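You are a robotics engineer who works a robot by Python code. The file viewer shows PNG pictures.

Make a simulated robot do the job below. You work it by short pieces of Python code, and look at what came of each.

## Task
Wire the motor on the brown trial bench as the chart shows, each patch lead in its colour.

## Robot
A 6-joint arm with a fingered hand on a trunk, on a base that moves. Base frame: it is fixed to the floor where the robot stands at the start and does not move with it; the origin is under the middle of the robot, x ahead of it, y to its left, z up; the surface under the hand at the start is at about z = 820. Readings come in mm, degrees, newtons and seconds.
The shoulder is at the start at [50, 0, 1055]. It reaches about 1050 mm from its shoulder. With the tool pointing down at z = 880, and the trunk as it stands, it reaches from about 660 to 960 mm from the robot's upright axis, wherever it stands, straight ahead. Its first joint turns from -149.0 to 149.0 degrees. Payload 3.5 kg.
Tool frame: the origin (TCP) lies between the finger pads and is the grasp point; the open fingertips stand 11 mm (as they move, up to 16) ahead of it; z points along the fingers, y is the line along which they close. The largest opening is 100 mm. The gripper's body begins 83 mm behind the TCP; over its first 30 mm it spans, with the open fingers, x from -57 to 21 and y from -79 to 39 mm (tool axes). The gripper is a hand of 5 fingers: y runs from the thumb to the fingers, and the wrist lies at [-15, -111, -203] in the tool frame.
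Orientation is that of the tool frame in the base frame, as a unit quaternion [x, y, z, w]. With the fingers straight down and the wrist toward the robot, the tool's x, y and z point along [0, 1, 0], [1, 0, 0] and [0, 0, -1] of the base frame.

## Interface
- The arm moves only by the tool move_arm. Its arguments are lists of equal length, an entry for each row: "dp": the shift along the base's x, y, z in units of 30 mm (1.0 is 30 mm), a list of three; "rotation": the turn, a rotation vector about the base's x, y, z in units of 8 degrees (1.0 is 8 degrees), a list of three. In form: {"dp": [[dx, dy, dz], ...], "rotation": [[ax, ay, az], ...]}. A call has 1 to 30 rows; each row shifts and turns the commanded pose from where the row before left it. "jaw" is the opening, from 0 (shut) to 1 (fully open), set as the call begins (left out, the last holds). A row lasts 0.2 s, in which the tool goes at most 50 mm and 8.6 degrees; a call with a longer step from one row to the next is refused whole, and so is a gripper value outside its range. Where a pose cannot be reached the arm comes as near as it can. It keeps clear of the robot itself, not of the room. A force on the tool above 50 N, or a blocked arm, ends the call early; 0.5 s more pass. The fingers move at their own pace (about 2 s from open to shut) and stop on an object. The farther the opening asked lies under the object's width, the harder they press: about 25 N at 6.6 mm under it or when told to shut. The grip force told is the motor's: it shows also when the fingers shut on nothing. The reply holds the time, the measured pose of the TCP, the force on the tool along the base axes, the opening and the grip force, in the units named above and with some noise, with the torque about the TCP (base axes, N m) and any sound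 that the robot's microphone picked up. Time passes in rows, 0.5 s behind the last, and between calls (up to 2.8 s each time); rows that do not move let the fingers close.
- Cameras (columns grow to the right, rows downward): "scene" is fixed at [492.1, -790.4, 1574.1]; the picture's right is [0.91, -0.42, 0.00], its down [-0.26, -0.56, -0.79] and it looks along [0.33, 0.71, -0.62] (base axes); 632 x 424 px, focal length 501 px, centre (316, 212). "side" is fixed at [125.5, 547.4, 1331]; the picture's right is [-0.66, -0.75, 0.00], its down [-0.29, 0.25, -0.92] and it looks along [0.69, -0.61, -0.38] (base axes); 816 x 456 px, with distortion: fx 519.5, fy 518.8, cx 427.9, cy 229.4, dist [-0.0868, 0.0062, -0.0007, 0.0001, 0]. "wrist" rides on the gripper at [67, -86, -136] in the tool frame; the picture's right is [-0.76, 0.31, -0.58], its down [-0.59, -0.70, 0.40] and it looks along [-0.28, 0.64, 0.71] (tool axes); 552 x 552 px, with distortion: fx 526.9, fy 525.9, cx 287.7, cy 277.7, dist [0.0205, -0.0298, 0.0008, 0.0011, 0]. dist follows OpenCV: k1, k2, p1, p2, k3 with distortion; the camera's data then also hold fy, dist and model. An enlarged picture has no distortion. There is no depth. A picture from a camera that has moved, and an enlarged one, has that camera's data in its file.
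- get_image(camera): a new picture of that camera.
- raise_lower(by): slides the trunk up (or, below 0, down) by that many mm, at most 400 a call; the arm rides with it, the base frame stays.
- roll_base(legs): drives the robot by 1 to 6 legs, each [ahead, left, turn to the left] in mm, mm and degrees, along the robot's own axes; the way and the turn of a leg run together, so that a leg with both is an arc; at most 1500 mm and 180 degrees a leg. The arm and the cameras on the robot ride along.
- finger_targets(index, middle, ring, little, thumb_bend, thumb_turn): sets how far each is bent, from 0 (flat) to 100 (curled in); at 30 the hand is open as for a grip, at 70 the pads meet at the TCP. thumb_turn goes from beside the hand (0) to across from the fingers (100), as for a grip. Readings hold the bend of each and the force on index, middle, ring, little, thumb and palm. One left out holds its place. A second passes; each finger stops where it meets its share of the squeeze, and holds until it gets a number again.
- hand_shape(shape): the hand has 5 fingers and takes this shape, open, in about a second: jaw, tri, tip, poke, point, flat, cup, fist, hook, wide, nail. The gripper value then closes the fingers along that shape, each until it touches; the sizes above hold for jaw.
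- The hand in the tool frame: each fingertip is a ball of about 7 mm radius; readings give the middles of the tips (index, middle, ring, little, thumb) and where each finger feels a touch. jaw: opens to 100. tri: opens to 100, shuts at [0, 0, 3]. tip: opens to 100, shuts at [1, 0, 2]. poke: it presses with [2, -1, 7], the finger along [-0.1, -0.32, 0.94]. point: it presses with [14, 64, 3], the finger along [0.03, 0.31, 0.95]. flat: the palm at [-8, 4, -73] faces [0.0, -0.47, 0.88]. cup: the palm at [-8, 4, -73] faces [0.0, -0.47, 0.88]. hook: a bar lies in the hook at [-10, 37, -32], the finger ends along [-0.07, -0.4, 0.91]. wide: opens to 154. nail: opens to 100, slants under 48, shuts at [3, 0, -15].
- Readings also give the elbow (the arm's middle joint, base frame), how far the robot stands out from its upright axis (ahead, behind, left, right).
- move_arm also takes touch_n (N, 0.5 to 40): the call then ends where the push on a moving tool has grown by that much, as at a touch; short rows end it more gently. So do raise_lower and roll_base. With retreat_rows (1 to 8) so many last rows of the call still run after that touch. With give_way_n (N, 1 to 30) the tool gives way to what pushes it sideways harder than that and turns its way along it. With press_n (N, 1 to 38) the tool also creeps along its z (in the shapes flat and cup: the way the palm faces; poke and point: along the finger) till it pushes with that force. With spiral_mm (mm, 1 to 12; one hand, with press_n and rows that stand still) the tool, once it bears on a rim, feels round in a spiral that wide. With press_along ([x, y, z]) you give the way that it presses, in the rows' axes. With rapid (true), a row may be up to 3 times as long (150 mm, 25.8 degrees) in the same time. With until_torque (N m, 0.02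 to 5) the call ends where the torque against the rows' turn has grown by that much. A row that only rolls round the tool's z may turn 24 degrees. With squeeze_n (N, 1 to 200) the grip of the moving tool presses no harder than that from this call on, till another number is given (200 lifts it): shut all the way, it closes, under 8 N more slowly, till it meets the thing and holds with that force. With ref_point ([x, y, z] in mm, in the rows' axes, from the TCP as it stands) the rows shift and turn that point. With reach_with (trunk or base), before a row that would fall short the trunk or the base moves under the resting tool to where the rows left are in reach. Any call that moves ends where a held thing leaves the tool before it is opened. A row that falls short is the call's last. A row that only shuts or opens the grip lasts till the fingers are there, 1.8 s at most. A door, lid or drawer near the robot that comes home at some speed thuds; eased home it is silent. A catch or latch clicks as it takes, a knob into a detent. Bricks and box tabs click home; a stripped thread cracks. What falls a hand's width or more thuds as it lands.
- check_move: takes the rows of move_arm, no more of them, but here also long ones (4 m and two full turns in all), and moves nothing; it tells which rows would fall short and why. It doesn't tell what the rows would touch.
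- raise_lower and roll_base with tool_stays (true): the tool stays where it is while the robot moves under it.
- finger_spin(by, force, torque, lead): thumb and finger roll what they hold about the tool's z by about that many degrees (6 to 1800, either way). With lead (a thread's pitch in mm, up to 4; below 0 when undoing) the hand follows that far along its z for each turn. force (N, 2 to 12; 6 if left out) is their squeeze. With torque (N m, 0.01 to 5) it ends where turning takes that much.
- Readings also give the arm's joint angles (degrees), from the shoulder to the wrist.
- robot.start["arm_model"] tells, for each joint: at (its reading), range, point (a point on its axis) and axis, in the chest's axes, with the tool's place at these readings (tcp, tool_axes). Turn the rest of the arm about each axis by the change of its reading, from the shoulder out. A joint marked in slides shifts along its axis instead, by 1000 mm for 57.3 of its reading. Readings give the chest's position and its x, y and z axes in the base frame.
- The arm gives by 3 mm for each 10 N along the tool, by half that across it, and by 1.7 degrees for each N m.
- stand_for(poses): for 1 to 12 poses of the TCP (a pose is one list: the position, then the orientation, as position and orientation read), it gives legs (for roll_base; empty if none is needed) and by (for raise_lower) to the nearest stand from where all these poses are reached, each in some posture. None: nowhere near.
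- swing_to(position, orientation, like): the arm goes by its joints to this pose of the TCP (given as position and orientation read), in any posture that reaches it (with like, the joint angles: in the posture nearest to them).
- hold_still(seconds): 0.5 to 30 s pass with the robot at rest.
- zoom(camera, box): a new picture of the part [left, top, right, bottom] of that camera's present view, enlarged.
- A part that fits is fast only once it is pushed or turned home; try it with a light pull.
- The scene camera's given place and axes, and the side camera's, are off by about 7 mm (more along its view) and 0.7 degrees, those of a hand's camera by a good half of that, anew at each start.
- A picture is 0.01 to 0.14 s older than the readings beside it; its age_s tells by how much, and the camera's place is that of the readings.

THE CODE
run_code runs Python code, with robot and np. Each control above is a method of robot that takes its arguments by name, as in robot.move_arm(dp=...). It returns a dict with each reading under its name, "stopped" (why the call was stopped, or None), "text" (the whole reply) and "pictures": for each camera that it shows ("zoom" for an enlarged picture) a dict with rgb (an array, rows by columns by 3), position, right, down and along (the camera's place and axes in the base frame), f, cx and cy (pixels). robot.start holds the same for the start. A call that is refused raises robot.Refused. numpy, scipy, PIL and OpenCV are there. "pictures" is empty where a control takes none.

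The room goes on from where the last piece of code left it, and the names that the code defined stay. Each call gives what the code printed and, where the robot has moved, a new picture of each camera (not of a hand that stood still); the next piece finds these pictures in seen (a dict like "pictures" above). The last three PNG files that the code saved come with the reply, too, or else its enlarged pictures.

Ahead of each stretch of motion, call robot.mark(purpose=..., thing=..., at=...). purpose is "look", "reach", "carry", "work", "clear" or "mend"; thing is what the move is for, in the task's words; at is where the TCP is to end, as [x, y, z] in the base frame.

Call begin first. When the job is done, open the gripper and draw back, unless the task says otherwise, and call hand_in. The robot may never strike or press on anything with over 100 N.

Request:
begin()

```text
The code runs in /workdir/runs/start0.
clock: 0.0
position: [739.2, -64.3, 1232.7]
orientation: [0.707, 0.707, 0.0, 0.0]
ft_force: [0.0, 0.1, 1.5]
moment: [-0.02, -0.01, 0.0]
gripper_width: 99.9
finger_force: 0.1
shape: jaw
bend: [30.0, 30.0, 30.0, 30.0, 30.0, 98.0]
finger forces: [0.0, 0.0, 0.0, 0.0, 0.0, 0.0]
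fingertips: [[5.9, 55.3, -0.5], [-10.6, 56.8, 3.9], [-27.7, 57.3, 0.1], [-42.9, 52.8, -20.5], [0.0, -58.0, 2.7]]
joint angles: [7.8, 123.0, 0.0, 12.4, 4.7, -86.3, -6.5]
elbow: [545.0, -66.7, 1378.2]
trunk travel left (down, up): [-550.0, 160.0]
robot x, y, heading: [2.5, 1.3, -0.2]
stands out: [810.0, 310.0, 310.0, 310.0]
chest position: [-1.8, 0.6, 1055.1]
chest axes: [[1.0, 0.0, 0.0005], [0.0, 1.0, -0.0005], [-0.0005, 0.0005, 1.0]]
at 0 s; pictures: scene, wrist, side
```

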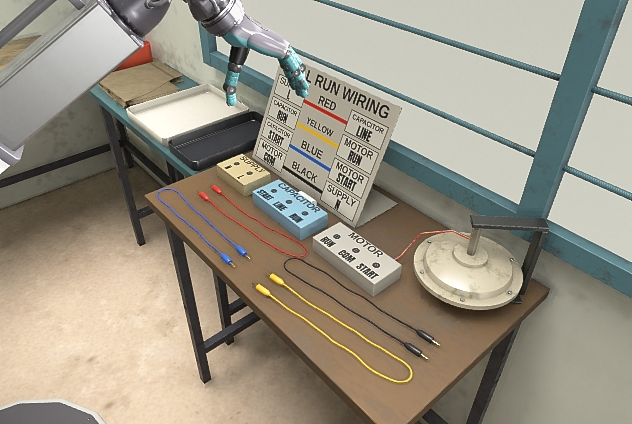

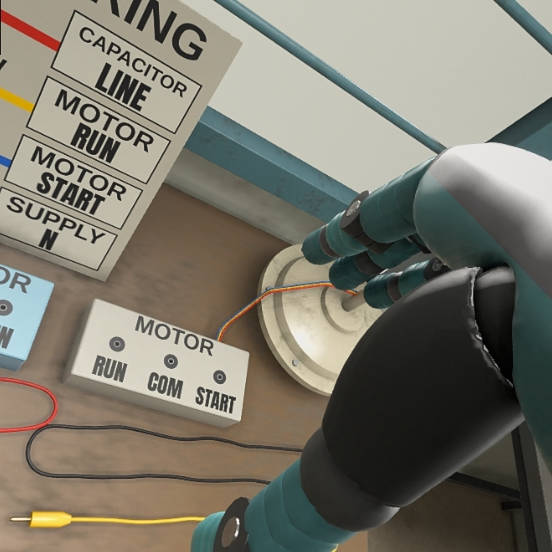

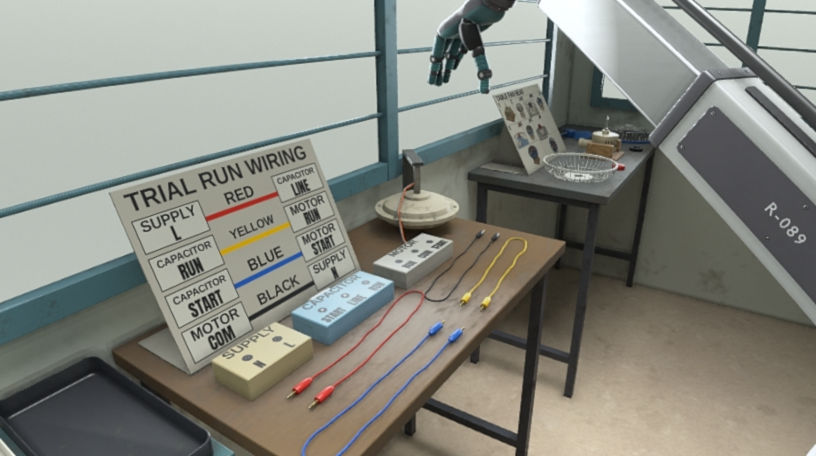

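```python
import json
print({k:(v if k not in('pictures','text') else None) for k,v in robot.start.items()})
for c,p in robot.start['pictures'].items():
    print(c,{k:v for k,v in p.items() if k!='rgb'})
z=robot.zoom(camera='side',box=[90,120,420,400])
print({k:v for k,v in z['pictures']['zoom'].items() if k!='rgb'}, z['pictures']['zoom']['rgb'].shape)
z=robot.zoom(camera='scene',box=[140,130,340,290])
z=robot.zoom(camera='scene',box=[240,210,460,400])
```

```text
{'stopped': None, 'text': None, 'clock': 0.0, 'position': [739.2, -64.3, 1232.7], 'orientation': [0.707, 0.707, 0.0, 0.0], 'ft_force': [0.0, 0.1, 1.5], 'moment': [-0.02, -0.01, 0.0], 'gripper_width': 99.9, 'finger_force': 0.1, 'shape': 'jaw', 'bend': [30.0, 30.0, 30.0, 30.0, 30.0, 98.0], 'finger forces': [0.0, 0.0, 0.0, 0.0, 0.0, 0.0], 'fingertips': [[5.9, 55.3, -0.5], [-10.6, 56.8, 3.9], [-27.7, 57.3, 0.1], [-42.9, 52.8, -20.5], [0.0, -58.0, 2.7]], 'joint angles': [7.8, 123.0, 0.0, 12.4, 4.7, -86.3, -6.5], 'elbow': [545.0, -66.7, 1378.2], 'trunk travel left (down, up)': [-550.0, 160.0], 'robot x, y, heading': [2.5, 1.3, -0.2], 'stands out': [810.0, 310.0, 310.0, 310.0], 'chest position': [-1.8, 0.6, 1055.1], 'chest axes': [[1.0, 0.0, 0.0005], [0.0, 1.0, -0.0005], [-0.0005, 0.0005, 1.0]], 'pictures': None, 'arm_model': {'at': [7.79, 123.04, 0.0, 12.41, 4.69, -86.31, -6.53], 'range': [[-147.0, 147.0], [38.0, 138.0], [0.0, 0.0], [0.0, 19.0], [-164.0, 164.0], [-115.0, 115.0], [-172.0, 172.0]], 'point': [[50.5, -0.4, -129.7], [50.6, -0.5, 0.3], [349.7, -41.5, 196.4], [546.3, -68.5, 325.3], [546.3, -68.5, 325.3], [629.4, -79.9, 379.7], [668.5, -79.8, 327.8]], 'axis': [[-0.0005, 0.0005, -1.0], [-0.1355, -0.9908, -0.0004], [0.0, 0.0, 0.0], [0.8309, -0.1139, 0.5447], [0.8309, -0.1139, 0.5447], [-0.091, -0.9935, -0.0689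], [0.6014, 0.0004, -0.799]], 'slides': [False, False, False, True, False, False, False], 'tcp': [740.5, -64.8, 176.7], 'tool_axes': [[0.0001, 1.0, 0.0005], [1.0, -0.0001, -0.0006], [-0.0006, 0.0005, -1.0]]}}
scene {'position': array([ 492.1, -790.4, 1574.1]), 'right': array([ 0.9068, -0.4215,  0.    ]), 'down': array([-0.26  , -0.5595, -0.787 ]), 'along': array([ 0.3317,  0.7137, -0.617 ]), 'f': 500.6, 'cx': 316.0, 'cy': 212.0, 'age_s': 0.083}
wrist {'position': array([ 651.7,    2.6, 1367.4]), 'right': array([ 0.305 , -0.7569,  0.5779]), 'down': array([-0.7027, -0.5885, -0.4   ]), 'along': array([ 0.6428, -0.284 , -0.7114]), 'f': 526.9, 'cx': 287.7, 'cy': 277.7, 'fy': 525.9, 'dist': array([ 0.0205, -0.0298,  0.0008,  0.0011,  0.    ]), 'model': 'radial', 'age_s': 0.089}
side {'position': array([ 125.5,  547.4, 1331. ]), 'right': array([-0.6637, -0.748 ,  0.    ]), 'down': array([-0.2851,  0.253 , -0.9245]), 'along': array([ 0.6915, -0.6136, -0.3812]), 'f': 519.5, 'cx': 427.9, 'cy': 229.4, 'fy': 518.8, 'dist': array([-0.0868,  0.0062, -0.0007,  0.0001,  0.    ]), 'model': 'radial', 'age_s': 0.092}
{'position': array([ 125.5,  547.4, 1331. ]), 'right': array([-0.6637, -0.748 ,  0.    ]), 'down': array([-0.2851,  0.253 , -0.9245]), 'along': array([ 0.6915, -0.6136, -0.3812]), 'f': 799.2, 'cx': 687.5, 'cy': 175.6, 'age_s': 0.092} (453, 816, 3)
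at 0 s; pictures: 002_zoom.png, 003_zoom.png, 004_zoom.png
```

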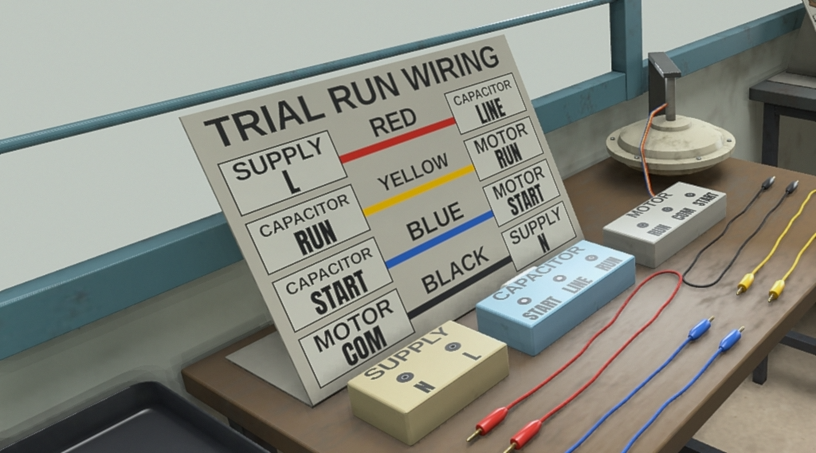

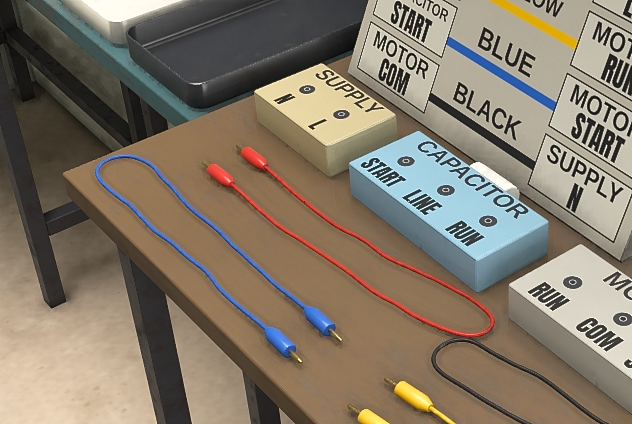

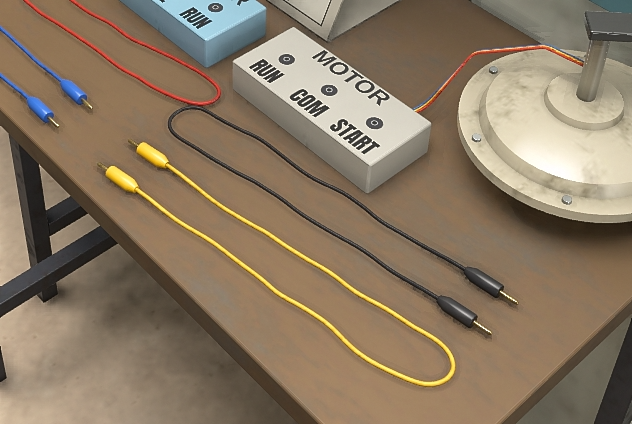

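```python
import cv2, pickle
from PIL import Image
from scipy.spatial.transform import Rotation as Rot
from scipy.optimize import least_squares
np.set_printoptions(precision=2,suppress=True,linewidth=160)
Z={}
def zoom(name,cam,box):
    r=robot.zoom(camera=cam,box=[float(b) for b in box]); p=r['pictures']['zoom']; p['cam']=cam
    p['tcp']=np.array(r['position']) if 'position' in r else None
    p['q']=np.array(r['orientation']) if 'orientation' in r else None
    Z[name]=p; return p
def save(name,img): Image.fromarray(np.ascontiguousarray(img)).save(name+'.png')
def proj(p,X):
    X=np.atleast_2d(X)-p['position']
    a=np.stack([X@p['right'],X@p['down'],X@p['along']],1)
    x=a[:,0]/a[:,2]; y=a[:,1]/a[:,2]
    if 'dist' in p:
        k1,k2,p1,p2,k3=p['dist']; r2=x*x+y*y; s=1+k1*r2+k2*r2**2+k3*r2**3
        x,y=x*s+2*p1*x*y+p2*(r2+2*x*x), y*s+p1*(r2+2*y*y)+2*p2*x*y
    return np.stack([p['f']*x+p['cx'],p.get('fy',p['f'])*y+p['cy']],1)
def ray(p,uv):
    if 'dist' in p:
        K=np.array([[p['f'],0,p['cx']],[0,p['fy'],p['cy']],[0,0,1]])
        x,y=cv2.undistortPoints(np.array([[uv]],float),K,np.array(p['dist']))[0,0]
    else: x=(uv[0]-p['cx'])/p['f']; y=(uv[1]-p['cy'])/p['f']
    d=x*p['right']+y*p['down']+p['along']; return d/np.linalg.norm(d)
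def onz(p,uv,z):
    d=ray(p,uv); return p['position']+d*(z-p['position'][2])/d[2]
def tri(obs):
    A=np.zeros((3,3));b=np.zeros(3)
    for p,uv in obs:
        d=ray(p,uv);M=np.eye(3)-np.outer(d,d);A+=M;b+=M@p['position']
    X=np.linalg.solve(A,b)
    return X,[np.linalg.norm(np.cross(X-p['position'],ray(p,uv))) for p,uv in obs]
zoom('sc_sup','scene',[195,145,300,215])
zoom('sc_cap','scene',[240,170,345,240])
zoom('sc_mot','scene',[303,220,408,290])
print(list(robot.zoom.__doc__ or '')[:0], Z['sc_sup']['tcp'])
for k in ['sc_sup','sc_cap','sc_mot']: save(k,Z[k]['rgb'])
```

```text
[] None
at 0 s; pictures: sc_sup.png, sc_cap.png, sc_mot.png
```

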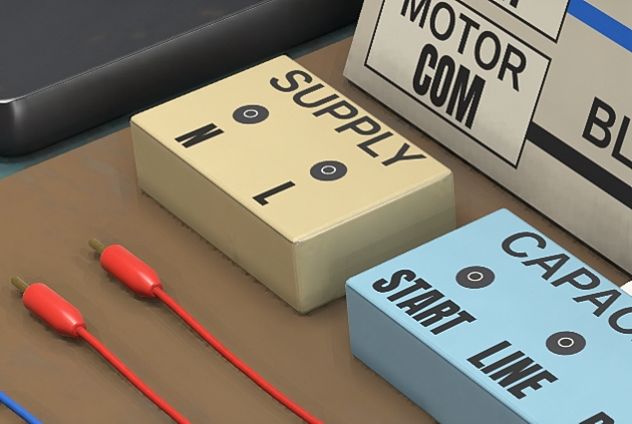

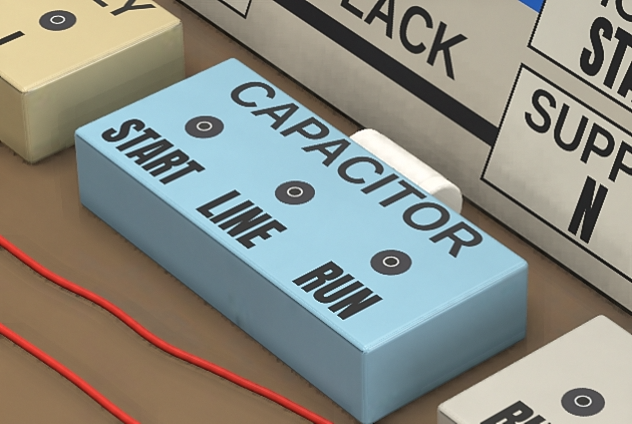

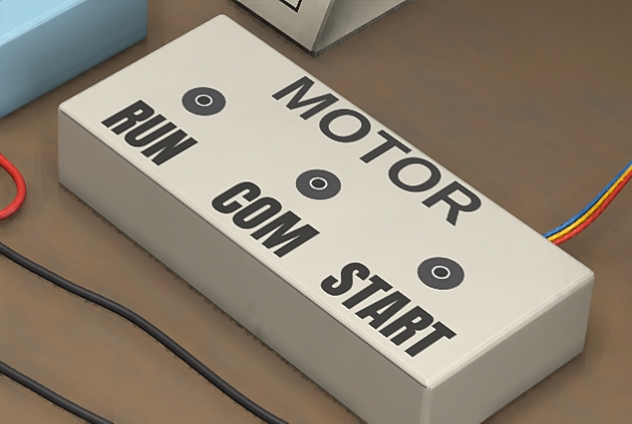

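```python
zoom('si_sup','side',[200,320,350,410])
zoom('si_cap','side',[275,262,420,345])
zoom('si_mot','side',[365,218,510,298])
for k in ['si_sup','si_cap','si_mot']: save(k,Z[k]['rgb'])
```

```text
at 0 s; pictures: si_sup.png, si_cap.png, si_mot.png
```

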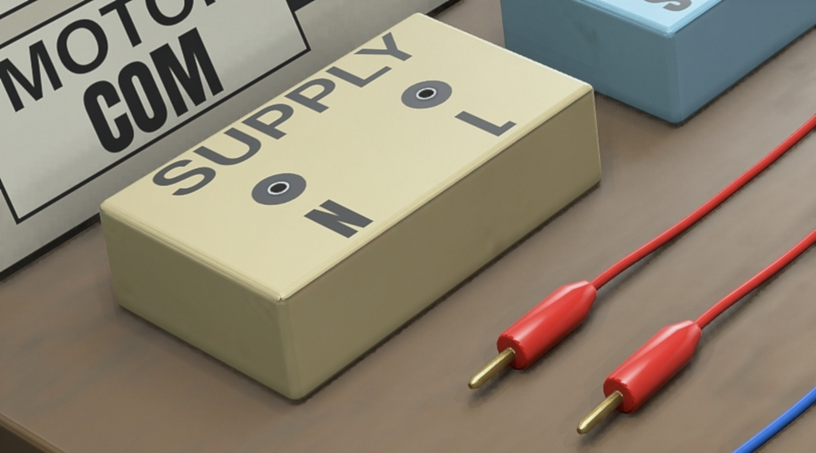

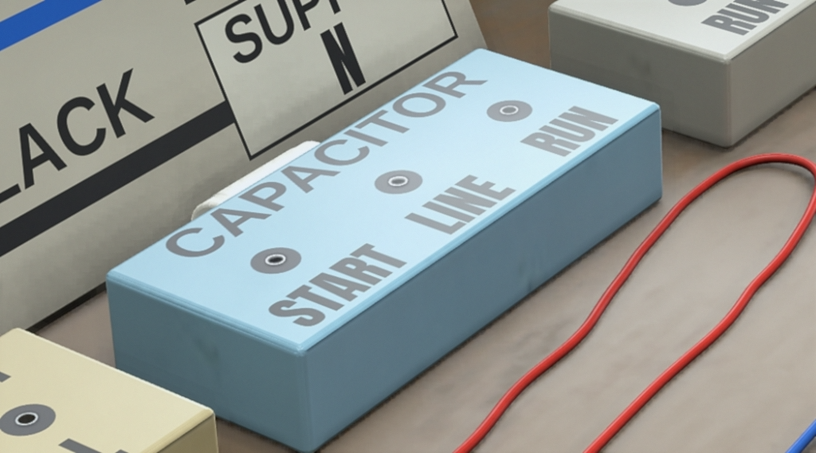

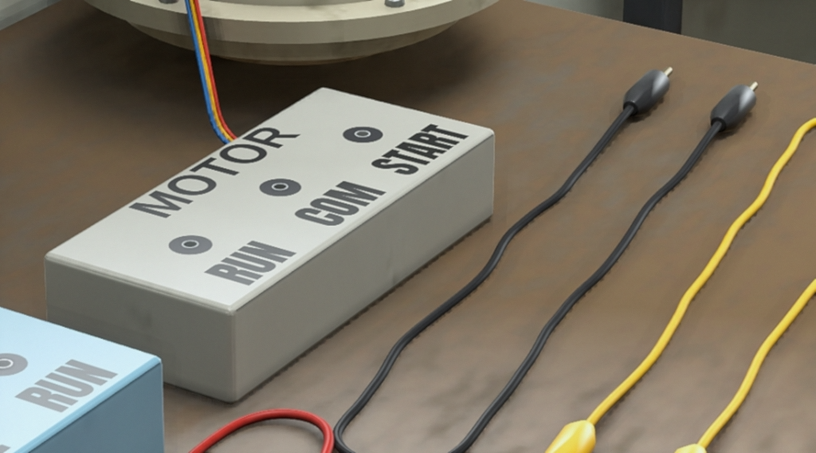

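```python
zoom('w0_mot','wrist',[55,260,265,470])
zoom('w0_cap','wrist',[0,250,140,390])
zoom('w0_yel','wrist',[0,460,92,552])
for k in ['w0_mot','w0_cap','w0_yel']: save(k,Z[k]['rgb'])
```

```text
at 0 s; pictures: w0_mot.png, w0_cap.png, w0_yel.png
```

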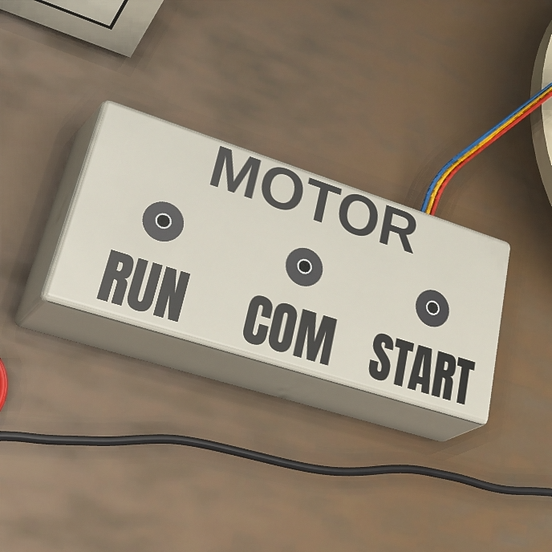

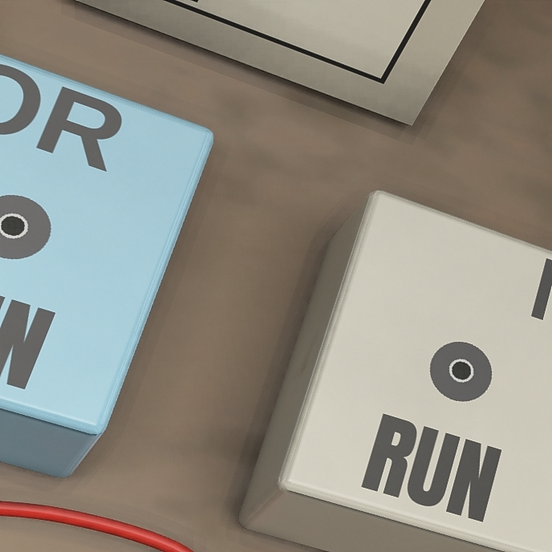

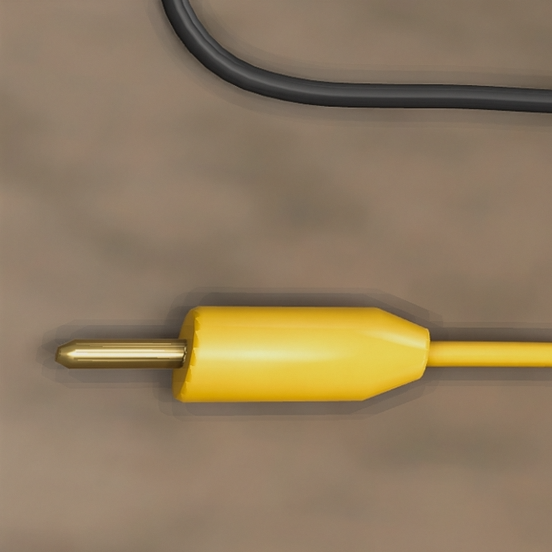

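```python
zoom('sc_blu','scene',[195,220,300,290])
zoom('sc_yel','scene',[225,250,330,320])
zoom('sc_blk','scene',[365,315,470,385])
for k in ['sc_blu','sc_yel','sc_blk']: save(k,Z[k]['rgb'])
```

```text
at 0 s; pictures: sc_blu.png, sc_yel.png, sc_blk.png
```

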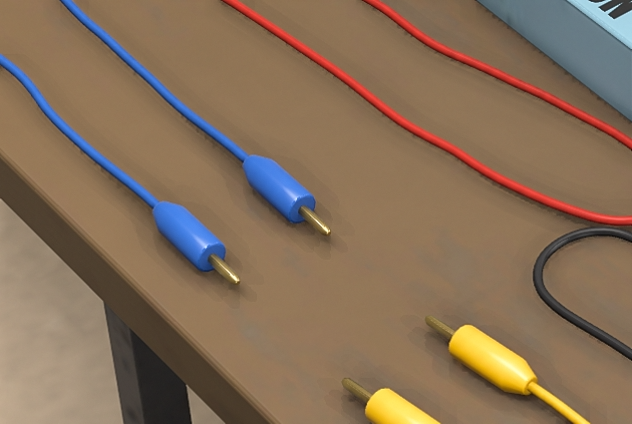

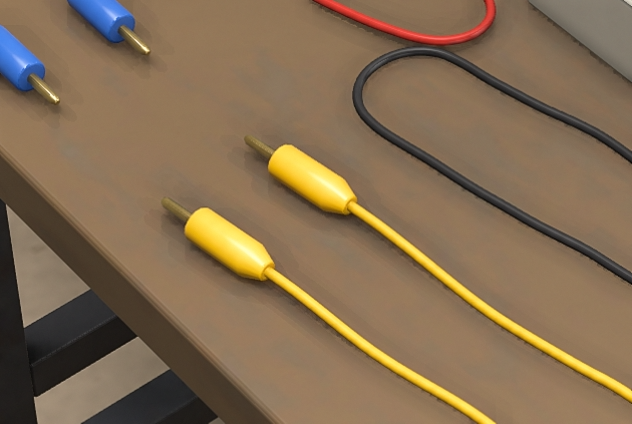

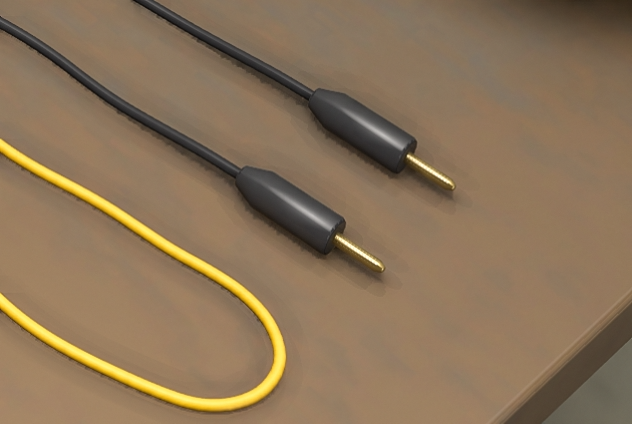

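```python
zoom('si_blu','side',[400,280,536,356])
zoom('si_blk','side',[440,205,576,281])
zoom('si_hand','side',[390,0,610,123])
for k in ['si_blu','si_blk','si_hand']: save(k,Z[k]['rgb'])
```

```text
at 0 s; pictures: si_blu.png, si_blk.png, si_hand.png
```

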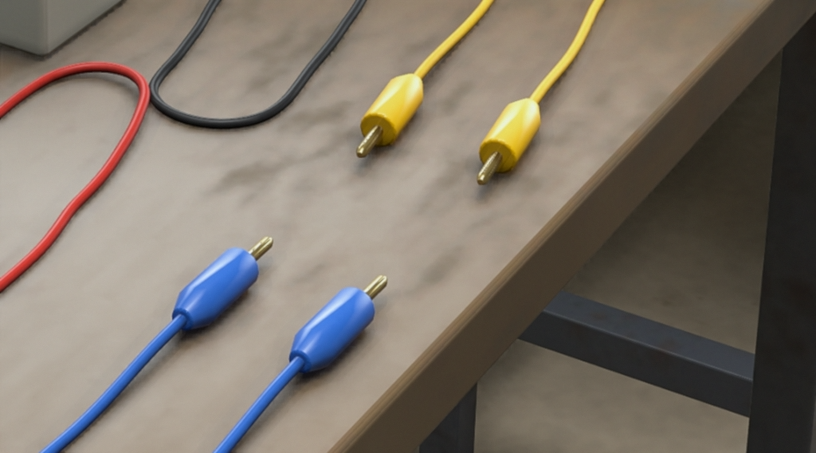

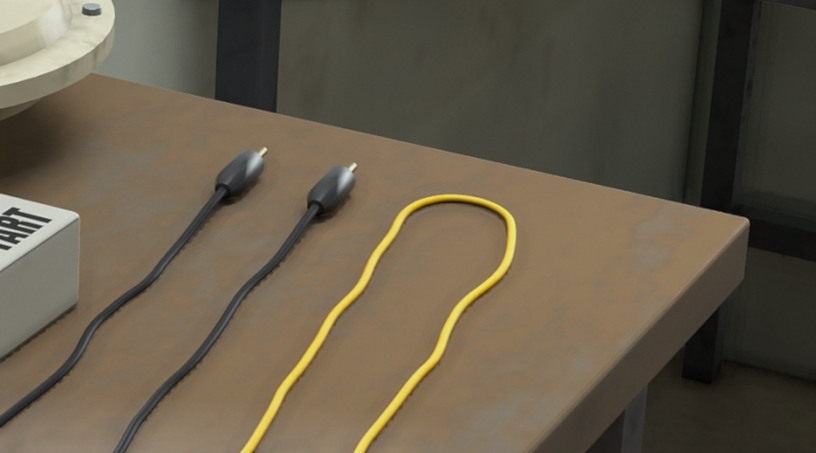

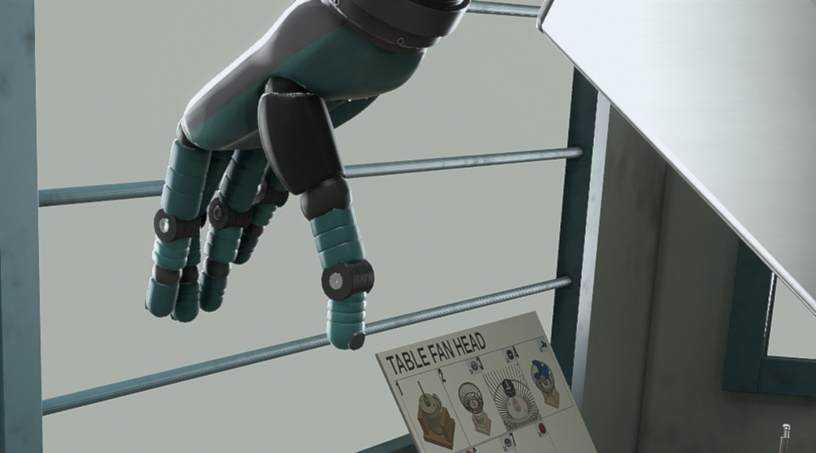

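```python
zoom('sc_hand','scene',[205,20,340,110]); save('sc_hand',Z['sc_hand']['rgb'])
P0=np.array(robot.start['position']);R0=Rot.from_quat(robot.start['orientation']).as_matrix()
for k in Z:
    if Z[k]['cam']=='wrist': Z[k]['tcp']=P0;Z[k]['R']=R0
OBS={
'N':[('sc_sup',(250.5,114)),('si_sup',(278.5,188))],
'L':[('sc_sup',(328.5,170.5)),('si_sup',(426.5,93.5))],
'cSTART':[('sc_cap',(204.5,126.5)),('si_cap',(275.5,260))],
'cLINE':[('sc_cap',(295,192)),('si_cap',(398.5,181.5))],
'cRUN':[('sc_cap',(391,262)),('si_cap',(509,110.5)),('w0_cap',(12,226))],
'mRUN':[('sc_mot',(204,100.5)),('si_mot',(190.5,244.5)),('w0_mot',(163,220.5))],
'mCOM':[('sc_mot',(318.5,183.5)),('si_mot',(280,187)),('w0_mot',(304,266.5))],
'mSTART':[('sc_mot',(441,272.5)),('si_mot',(363,134)),('w0_mot',(432,307.5))],
'R1p':[('sc_sup',(90,241)),('si_sup',(471,386))],'R1t':[('sc_sup',(158,291)),('si_sup',(594,286))],
'R2p':[('sc_sup',(13,279)),('si_sup',(579,431))],'R2t':[('sc_sup',(81,331)),('si_sup',(698,325))],
'B1p':[('sc_blu',(330,234)),('si_blu',(271,239))],'B1t':[('sc_blu',(247,160)),('si_blu',(181,320))],
'B2p':[('sc_blu',(240,283)),('si_blu',(386,278))],'B2t':[('sc_blu',(157,207)),('si_blu',(298,363))],
'Y1p':[('sc_yel',(246,137)),('si_blu',(359,155)),('w0_yel',(56,354))],'Y1t':[('sc_yel',(352,206)),('si_blu',(418,76)),('w0_yel',(429,354))],
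'Y2p':[('sc_yel',(163,200)),('si_blu',(480,182))],'Y2t':[('sc_yel',(269,272)),('si_blu',(534,101))],
'K1p':[('sc_blk',(455,188)),('si_blk',(266,149))],'K1t':[('sc_blk',(312,97)),('si_blk',(222,192))],
'K2p':[('sc_blk',(384,270)),('si_blk',(355,164))],'K2t':[('sc_blk',(239,174)),('si_blk',(315,209))],
}
for k,o in OBS.items():
    X,e=tri([(Z[n],uv) for n,uv in o]); print(k,X,np.array(e))
ft=np.array(robot.start['fingertips'])@R0.T+P0
print(proj(Z['si_hand'],ft),proj(Z['sc_hand'],ft),proj(robot.start['pictures']['wrist'],ft))
```

```text
N [779.85 326.08 854.89] [5.15 5.15]
L [796.37 268.25 855.07] [5.08 5.08]
cSTART [825.19 167.5  855.21] [4.92 4.92]
cLINE [841.52 109.9  855.5 ] [4.81 4.81]
cRUN [861.35  49.89 855.85] [7.51 3.68 5.39]
mRUN [891.37 -55.39 856.8 ] [7.71 3.27 5.84]
mCOM [ 907.63 -112.6   857.29] [7.74 3.22 5.96]
mSTART [ 923.95 -169.77  857.71] [7.82 2.89 6.14]
R1p [697.39 307.58 821.17] [4.29 4.29]
R1t [713.13 257.36 822.06] [3.96 3.96]
R2p [659.51 293.04 821.24] [3.93 3.93]
R2t [675.62 242.75 822.19] [3.8 3.8]
B1p [699.53  -6.49 822.54] [3.44 3.44]
B1t [684.44  43.84 823.23] [3.51 3.51]
B2p [661.78 -17.69 822.63] [2.88 2.88]
B2t [646.61  32.92 823.11] [3.29 3.29]
Y1p [719.74 -64.33 822.73] [6.51 2.5  5.43]
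Y1t [ 740.59 -111.95  824.86] [6.66 1.82 5.56]
Y2p [679.72 -78.39 822.91] [3.25 3.25]
Y2t [ 700.4  -126.43  824.94] [3.28 3.28]
K1p [ 939.11 -371.33  823.56] [4.31 4.31]
K1t [ 919.89 -323.85  822.96] [4.57 4.57]
K2p [ 902.33 -386.93  823.96] [4.16 4.16]
K2t [ 882.68 -339.56  823.3 ] [4.07 4.07]
[[166.25 297.78]
 [189.33 304.37]
 [214.26 293.61]
 [243.68 248.54]
 [349.59 326.02]] [[423.04 281.58]
 [445.67 310.13]
 [466.53 318.3 ]
 [471.78 280.22]
 [121.99 354.75]] [[319.05 250.02]
 [343.48 276.84]
 [380.25 296.84]
 [443.9  308.2 ]
 [210.82 564.21]]
at 0 s; pictures: sc_hand.png
```

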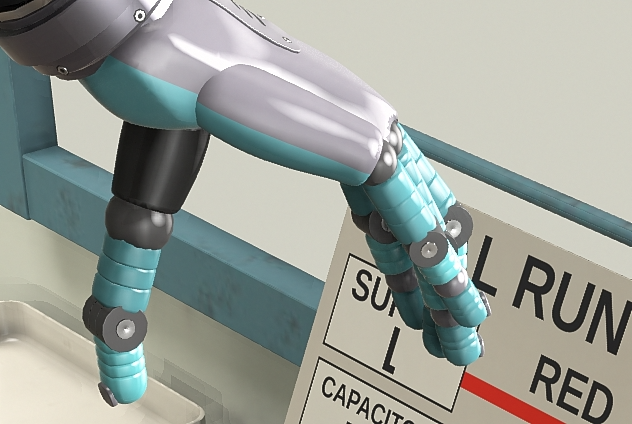

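```python
SOCK=['N','L','cSTART','cLINE','cRUN','mRUN','mCOM','mSTART']
KNOWN=[('si_hand',(345,332),ft[4]),('si_hand',(161,302),ft[0]),('si_hand',(184,307),ft[1]),('si_hand',(211,297),ft[2]),
       ('sc_hand',(125,386),ft[4]),('sc_hand',(462,346),ft[2])]
CAL={'scene':np.zeros(6),'side':np.zeros(6),'wrist':np.zeros(6)}
def corr(p,cal=None):
    cal=CAL if cal is None else cal
    c=cal[p['cam']]; q=dict(p)
    if p['cam']=='wrist':
        R=p['R']; dR=Rot.from_rotvec(R@np.radians(c[3:])).as_matrix(); q['position']=p['position']+R@c[:3]
    else:
        dR=Rot.from_rotvec(np.radians(c[3:])).as_matrix(); q['position']=p['position']+c[:3]
    for k in('right','down','along'): q[k]=dR@p[k]
    return q
PT={k:tri([(Z[n],uv) for n,uv in o])[0] for k,o in OBS.items()}
ZPRI=[]
def bundle(verbose=True):
    global CAL,PT,ZS,ZP
    names=list(OBS)
    for k in names:
        if k not in PT: PT[k]=tri([(corr(Z[n]),uv) for n,uv in OBS[k]])[0]
    def unpack(x):
        cal={'scene':x[0:6],'side':x[6:12],'wrist':x[12:18]}
        return cal,x[18],x[19],{k:x[20+3*i:23+3*i] for i,k in enumerate(names)}
    def perr(q,uv,X):
        d=X-q['position']; r=ray(q,uv); e=d-r*(d@r); return e
    def res(x):
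        cal,zs,zp,pt=unpack(x); out=[]; cc={}
        def C(n):
            if n not in cc: cc[n]=corr(Z[n],cal)
            return cc[n]
        for k in names:
            s=0.3 if k in SOCK else 0.8
            for n,uv in OBS[k]:
                out+=list(perr(C(n),uv,pt[k])/(s if Z[n]['cam']!='wrist' else max(s,0.5)))
            if k in SOCK: out.append((pt[k][2]-zs)/0.15)
            elif k[0] in 'RBYK' and len(k)==3: out.append((pt[k][2]-zp)/0.7)
        for n,uv,X in KNOWN: out+=list(perr(C(n),uv,X)/1.5)
        for c in('scene','side'): out+=list(cal[c][:3]/5)+list(cal[c][3:]/0.45)
        out+=list(cal['wrist'][:3]/2.5)+list(cal['wrist'][3:]/0.27)
        out.append((zp-827)/5)
        for w,v,s in ZPRI: out.append(((zs if w=='s' else zp)-v)/s)
        return np.array(out)
    x0=np.concatenate([CAL['scene'],CAL['side'],CAL['wrist'],[856,824]]+[PT[k] for k in names])
    s=least_squares(res,x0,loss='soft_l1',f_scale=2)
    CAL,ZS,ZP,PT=unpack(s.x)
    sd=np.sqrt(np.diag(np.linalg.inv(s.jac.T@s.jac)))
    if verbose:
        print('cost',s.cost,len(s.fun),CAL,ZS,ZP,sd[12:20])
        for i,k in enumerate(names): print(k,PT[k],sd[20+3*i:23+3*i],[round(float(np.linalg.norm(perr(corr(Z[n]),uv,PT[k]))),1) for n,uv in OBS[k]])
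bundle()
for k in ['R1','R2','B1','B2','Y1','Y2','K1','K2']:
    d=PT[k+'p']-PT[k+'t']; print(k,np.linalg.norm(d),np.degrees(np.arctan2(d[1],d[0])))
print([np.linalg.norm(PT[a]-PT[b]) for a,b in zip(SOCK,SOCK[1:])])
q=corr(Z['w0_yel']); 
for uv in [(56,354),(187,354),(372,354),(429,354),(280,307),(280,402),(120,340),(120,368),(500,341),(500,366)]: print(uv,onz(q,uv,ZP))
```

```text
cost 12.310064732051348 223 {'scene': array([-2.16, -3.26,  7.68,  0.09, -0.56,  0.06]), 'side': array([ 4.87, -7.06, -1.04, -0.13, -0.03, -0.01]), 'wrist': array([ 2.17, -3.48, -3.29,  0.18,  0.14,  0.05])} 863.9038638418224 830.6399187325877 [2.07 2.36 1.83 0.23 0.21 0.19 1.82 1.93]
N [780.21 322.12 863.92] [2.26 2.11 1.83] [0.1, 0.1]
L [796.89 264.81 863.92] [2.16 1.91 1.83] [0.1, 0.1]
cSTART [826.01 164.81 863.88] [2.02 1.62 1.82] [0.1, 0.1]
cLINE [842.58 107.59 863.91] [1.97 1.49 1.82] [0.1, 0.1]
cRUN [859.24  50.38 863.89] [1.92 1.39 1.82] [0.0, 0.1, 0.3]
mRUN [889.76 -54.43 863.9 ] [1.94 1.35 1.82] [0.0, 0.0, 0.1]
mCOM [ 906.39 -111.52  863.9 ] [1.98 1.4  1.82] [0.0, 0.0, 0.1]
mSTART [ 923.   -168.75  863.91] [2.04 1.5  1.82] [0.0, 0.1, 0.3]
R1p [698.12 303.73 830.47] [2.36 2.21 2.  ] [0.1, 0.2]
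R1t [714.12 254.05 830.78] [2.27 2.05 1.99] [0.5, 0.3]
R2p [660.4  289.37 830.44] [2.3  2.19 2.  ] [0.2, 0.2]
R2t [676.75 239.63 830.77] [2.21 2.04 1.99] [0.3, 0.2]
B1p [701.39  -7.95 830.41] [1.9  1.57 1.98] [0.2, 0.3]
B1t [686.27  42.2  830.81] [1.93 1.62 1.98] [0.2, 0.1]
B2p [663.75 -19.02 830.37] [1.89 1.61 1.98] [0.3, 0.5]
B2t [648.53  31.41 830.68] [1.91 1.66 1.98] [0.0, 0.0]
Y1p [718.54 -62.87 830.45] [1.87 1.43 1.98] [0.1, 0.4, 0.3]
Y1t [ 739.7  -110.35  831.25] [1.89 1.45 1.99] [0.3, 1.0, 0.5]
Y2p [681.88 -79.5  830.39] [1.86 1.58 1.98] [0.2, 0.2]
Y2t [ 702.94 -127.35  831.27] [1.87 1.59 1.99] [0.4, 0.6]
K1p [ 942.38 -372.62  830.67] [2.57 2.16 2.02] [0.1, 0.1]
K1t [ 922.83 -325.09  830.43] [2.44 2.01 2.01] [0.3, 0.2]
K2p [ 905.7  -388.16  830.73] [2.47 2.18 2.02] [0.0, 0.1]
K2t [ 885.72 -340.72  830.48] [2.35 2.02 2.01] [0.1, 0.2]
R1 52.19660771511427 107.85076166566161
R2 52.36232368298243 108.20086420070146
B1 52.38232816486819 -73.21496687644117
B2 52.67408109227964 -73.20033597146892
Y1 51.99210892088122 114.02360263679479
Y2 52.28781834538429 113.7591726286025
K1 51.39289956830183 -67.6423265516918
K2 51.48048032398302 -67.1577680183647
[np.float64(59.6858275340489), np.float64(104.15372054207265), np.float64(59.572569470568276), np.float64(59.58643623399136), np.float64(109.164233995989), np.float64(59.45452170919428), np.float64(59.59224798613681)]
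(56, 354) [718.58 -63.14 830.64]
(187, 354) [725.85 -79.   830.64]
(372, 354) [ 736.64 -102.53  830.64]
(429, 354) [ 740.1  -110.06  830.64]
(280, 307) [736.55 -87.05 830.64]
(280, 402) [725.79 -94.3  830.64]
(120, 340) [723.63 -69.74 830.64]
(120, 368) [720.57 -71.88 830.64]
(500, 341) [ 746.04 -118.65  830.64]
(500, 366) [ 743.07 -120.54  830.64]
at 0 s; pictures: none, as the robot has not moved
```

```python
dS=PT['N']-PT['mSTART']; V=np.array([dS[0],dS[1],0]);V/=np.linalg.norm(V); U=np.array([V[1],-V[0],0]); UP=np.array([0,0,1.])
def uv_(X): X=np.asarray(X); return np.array([X@U,X@V,X[2]])
def xyz(u,v,z): return u*U+v*V+z*UP
for k in PT: print(k,uv_(PT[k]))
sc=dict(robot.start['pictures']['scene']);sc['cam']='scene';si=dict(robot.start['pictures']['side']);si['cam']='side'
print('chart',[uv_(tri([(corr(sc),a),(corr(si),b)])[0]) for a,b in [((403,108),(311,139)),((355,227),(360,270)),((252,157),(190,373))]])
print('table',[uv_(onz(corr(sc),a,823)) for a in [(145,195),(550,288)]],uv_(onz(corr(si),(565,241),823)))
print('motor top',uv_(tri([(corr(sc),(472,219)),(corr(si),(417,162))])[0]))
def Rz(d): return Rot.from_euler('z',d,degrees=True).as_matrix()
def frame(pin,perp,sg,a):
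    # tool frame in which pin = (sg*cos a,0,sin a) and perp = (-sg*sin a,0,cos a)
    c,s=np.cos(np.radians(a)),np.sin(np.radians(a))
    x=sg*(pin*c-perp*s); z=pin*s+perp*c
    return np.stack([x,np.cross(z,x),z],1)
def pindir(k):
    d=PT[k+'p']-PT[k+'t'];d[2]=0;return d/np.linalg.norm(d)
def Rpick(k,sg,a=45): return frame(pindir(k),-UP,sg,a)
def Rins(sg,yaw,a=45): return frame(-UP,Rz(yaw)@U,sg,a)
AM=robot.start['arm_model']
def fk(q):
    R=np.eye(3);t=np.zeros(3)
    for i in range(7):
        ax=np.array(AM['axis'][i]);p=np.array(AM['point'][i]);d=q[i]-AM['at'][i]
        if not ax.any(): continue
        if AM['slides'][i]: t=t+R@(ax*d*1000/57.3)
        else:
            Ri=Rot.from_rotvec(ax/np.linalg.norm(ax)*np.radians(d)).as_matrix(); t=t+R@(p-Ri@p); R=R@Ri
    return R@np.array(AM['tcp'])+t, R@np.array(AM['tool_axes']).T
def ik(P,R,q0,chest=np.array([-1.8,.6,1055.1])):
    def f(q):
        p,r=fk(q);return np.concatenate([p+chest-P,200*Rot.from_matrix(r@R.T).as_rotvec(),1e-3*(q-q0)])
    return least_squares(f,np.array(q0,float)).x
q0=np.array(AM['at'])
SG={'R':1,'Y':1,'B':-1,'K':-1}
for k,s in [('R1','L'),('R2','cLINE'),('K1','mCOM'),('K2','N'),('Y1','cRUN'),('Y2','mRUN'),('B1','cSTART'),('B2','mSTART')]:
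    sg=SG[k[0]]
    q=ik(PT[k+'t']+16*pindir(k),Rpick(k,sg),q0); print(k,q)
    for yaw in (-60,-45,-20,0):
        print('   ',s,sg*yaw,ik(PT[s]+[0,0,18],Rins(sg,sg*yaw),q))
```

```text
N [839.13  91.37 863.92]
L [839.14  31.68 863.92]
cSTART [839.17 -72.47 863.88]
cLINE [ 839.09 -132.04  863.91]
cRUN [ 839.11 -191.63  863.89]
mRUN [ 839.14 -300.79  863.9 ]
mCOM [ 839.16 -360.25  863.9 ]
mSTART [ 839.13 -419.84  863.91]
R1p [755.17  96.65 830.47]
R1t [756.66  44.47 830.78]
R2p [714.94  93.4  830.44]
R2t [716.75  41.07 830.77]
B1p [ 671.26 -203.54  830.41]
B1t [ 670.74 -151.16  830.81]
B2p [ 632.02 -203.66  830.37]
B2t [ 631.49 -150.99  830.68]
Y1p [ 672.38 -261.06  830.45]
Y1t [ 679.44 -312.57  831.25]
Y2p [ 632.53 -266.8   830.39]
Y2t [ 639.39 -318.62  831.27]
K1p [ 800.79 -621.01  830.67]
K1t [ 795.3  -569.91  830.43]
K2p [ 761.24 -625.69  830.73]
K2t [ 755.3  -574.55  830.48]
chart [array([1040.81, -280.5 , 1100.05]), array([ 922.63, -275.85,  831.36]), array([921.05, 139.96, 830.55])]
table [array([608.83, 174.81, 823.  ]), array([1097.51, -675.49,  823.  ])] [ 609.63 -680.39  823.  ]
motor top [ 951.73 -542.97 1002.74]
R1 [ -8.35  81.45  -0.     7.74  53.58 -54.62 -15.71]
    L -60 [-25.67  88.28  -0.     9.07 -30.42 -38.88 -21.17]
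    L -45 [-21.8   88.24   0.     8.18  -5.77 -32.79 -52.  ]
    L -20 [ -14.96   88.26    0.      8.58   35.6   -41.83 -103.83]
    L 0 [ -10.5    88.35   -0.     10.48   49.97  -58.79 -127.05]
R2 [ -7.41  80.89   0.     5.59  54.22 -55.32 -17.18]
    cLINE -60 [-10.87  88.27   0.     8.73 -11.79 -33.44 -44.66]
    cLINE -45 [ -6.77  88.26  -0.     8.5   16.63 -34.27 -79.26]
    cLINE -20 [  -0.46   88.33    0.      9.97   45.6   -51.38 -118.91]
    cLINE 0 [   2.99   88.44    0.     12.51   53.62  -69.47 -136.23]
K1 [ 19.64  84.79   0.    16.89  -2.01 -29.16 -56.54]
    mCOM 60 [ 18.23  86.95   0.    15.56  48.78 -54.14  -6.58]
    mCOM 45 [ 15.73  86.78   0.    13.39  38.35 -41.86  10.3 ]
    mCOM 20 [  9.6   86.61   0.    11.36  -1.63 -30.97  60.91]
    mCOM 0 [  4.04  86.63   0.    11.54 -35.41 -39.61 103.42]
K2 [ 21.85  84.59   0.    15.22   2.56 -28.97 -62.05]
    N 60 [-18.72  86.28  -0.     8.07  16.64 -32.21  38.67]
    N 45 [-23.25  86.22   0.     7.48 -14.04 -31.67  75.98]
    N 20 [-30.64  86.33   0.     8.62 -46.14 -49.04 119.57]
    N 0 [-34.93  86.57  -0.    11.17 -54.17 -67.98 137.52]
Y1 [ 23.59  82.66   0.    13.19  55.76 -86.49 -37.58]
    cRUN -60 [ -5.55  88.29  -0.     9.21  -3.86 -32.74 -54.31]
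    cRUN -45 [ -1.5   88.29   0.     9.22  23.47 -36.12 -87.82]
    cRUN -20 [   4.43   88.38    0.     11.04   47.94  -54.98 -123.05]
    cRUN 0 [   7.48   88.49   -0.     13.76   54.37  -73.12 -138.97]
Y2 [ 26.16  82.37   0.    11.66  55.53 -88.22 -39.11]
    mRUN -60 [  3.67  88.37   0.    10.87  10.09 -33.32 -71.23]
    mRUN -45 [   7.47   88.39    0.     11.28   33.19  -40.48 -100.51]
    mRUN -20 [  12.61   88.49    0.     13.67   50.97  -61.27 -129.21]
    mRUN 0 [  14.93   88.59    0.     16.65   55.22  -79.28 -143.3 ]
B1 [-13.78  82.19   0.     2.11 -48.38 -45.44   4.81]
    cSTART 60 [ -3.75  86.37   0.     8.89  34.66 -38.87  15.48]
    cSTART 45 [ -7.82  86.23   0.     7.6   10.48 -31.19  46.22]
    cSTART 20 [-15.55  86.22   0.     7.5  -35.31 -39.05 103.25]
    cSTART 0 [-20.9   86.4    0.     9.26 -50.61 -56.75 128.04]
B2 [-13.6   81.53  -0.    -0.12 -48.77 -44.86   5.33]
    mSTART 60 [ 21.82  87.09  -0.    17.58  50.12 -56.95  -9.28]
    mSTART 45 [ 19.62  86.93  -0.    15.29  41.22 -44.46   6.07]
    mSTART 20 [ 13.97  86.75  -0.    12.96   5.34 -31.25  52.48]
    mSTART 0 [  8.6   86.74  -0.    12.85 -30.78 -37.22  97.18]
at 0 s; pictures: none, as the robot has not moved
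```

```python
LAST=robot.start
def show(r):
    global LAST; LAST=r
    print('t',r['clock'],'stop',r['stopped'],'P',r['position'],'q',r['orientation'],'F',r['ft_force'],'M',r['moment'],'w',r['gripper_width'],'gf',r['finger_force'])
    print('   ff',r['finger forces'],'tips',r['fingertips'],'J',r['joint angles'],'chest',r['chest position'])
    return r
robot.mark(purpose='reach',thing='red patch lead, first plug',at=[float(x) for x in PT['R1t']+16*pindir('R1')])
r=show(robot.hand_shape(shape='tip')); print(r['text'])
zoom('a','side',[390,0,610,123]); zoom('b','scene',[205,20,340,110])
save('a',Z['a']['rgb']);save('b',Z['b']['rgb'])
```

```text
t 0.9 stop None P [739.4, -64.1, 1232.9] q [0.707, 0.707, 0.0, 0.001] F [-0.8, 0.4, 1.2] M [-0.01, -0.02, 0.01] w 99.8 gf 0.0
   ff [0.0, 0.1, 0.0, 0.0, 0.1, 0.1] tips [[0.7, 56.2, -0.5], [-9.6, -10.3, -29.4], [-24.6, -15.1, -34.7], [-34.8, -13.5, -42.3], [0.0, -58.0, 2.7]] J [7.8, 123.0, 0.0, 12.4, 4.6, -86.3, -6.5] chest [-1.8, 0.6, 1055.1]
clock: 0.9
position: [739.4, -64.1, 1232.9]
orientation: [0.707, 0.707, 0.0, 0.001]
ft_force: [-0.8, 0.4, 1.2]
moment: [-0.01, -0.02, 0.01]
gripper_width: 99.8
finger_force: 0.0
shape: tip
bend: [30.0, 89.0, 90.0, 91.0, 29.0, 98.0]
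finger forces: [0.0, 0.1, 0.0, 0.0, 0.1, 0.1]
fingertips: [[0.7, 56.2, -0.5], [-9.6, -10.3, -29.4], [-24.6, -15.1, -34.7], [-34.8, -13.5, -42.3], [0.0, -58.0, 2.7]]
joint angles: [7.8, 123.0, 0.0, 12.4, 4.6, -86.3, -6.5]
elbow: [545.0, -66.7, 1378.2]
trunk travel left (down, up): [-550.0, 160.0]
robot x, y, heading: [2.5, 1.3, -0.2]
stands out: [804.0, 310.0, 310.0, 310.0]
chest position: [-1.8, 0.6, 1055.1]
chest axes: [[1.0, 0.0, 0.0006], [0.0, 1.0, -0.0005], [-0.0006, 0.0005, 1.0]]
at 1 s; pictures: scene, wrist, side, a.png, b.png
```

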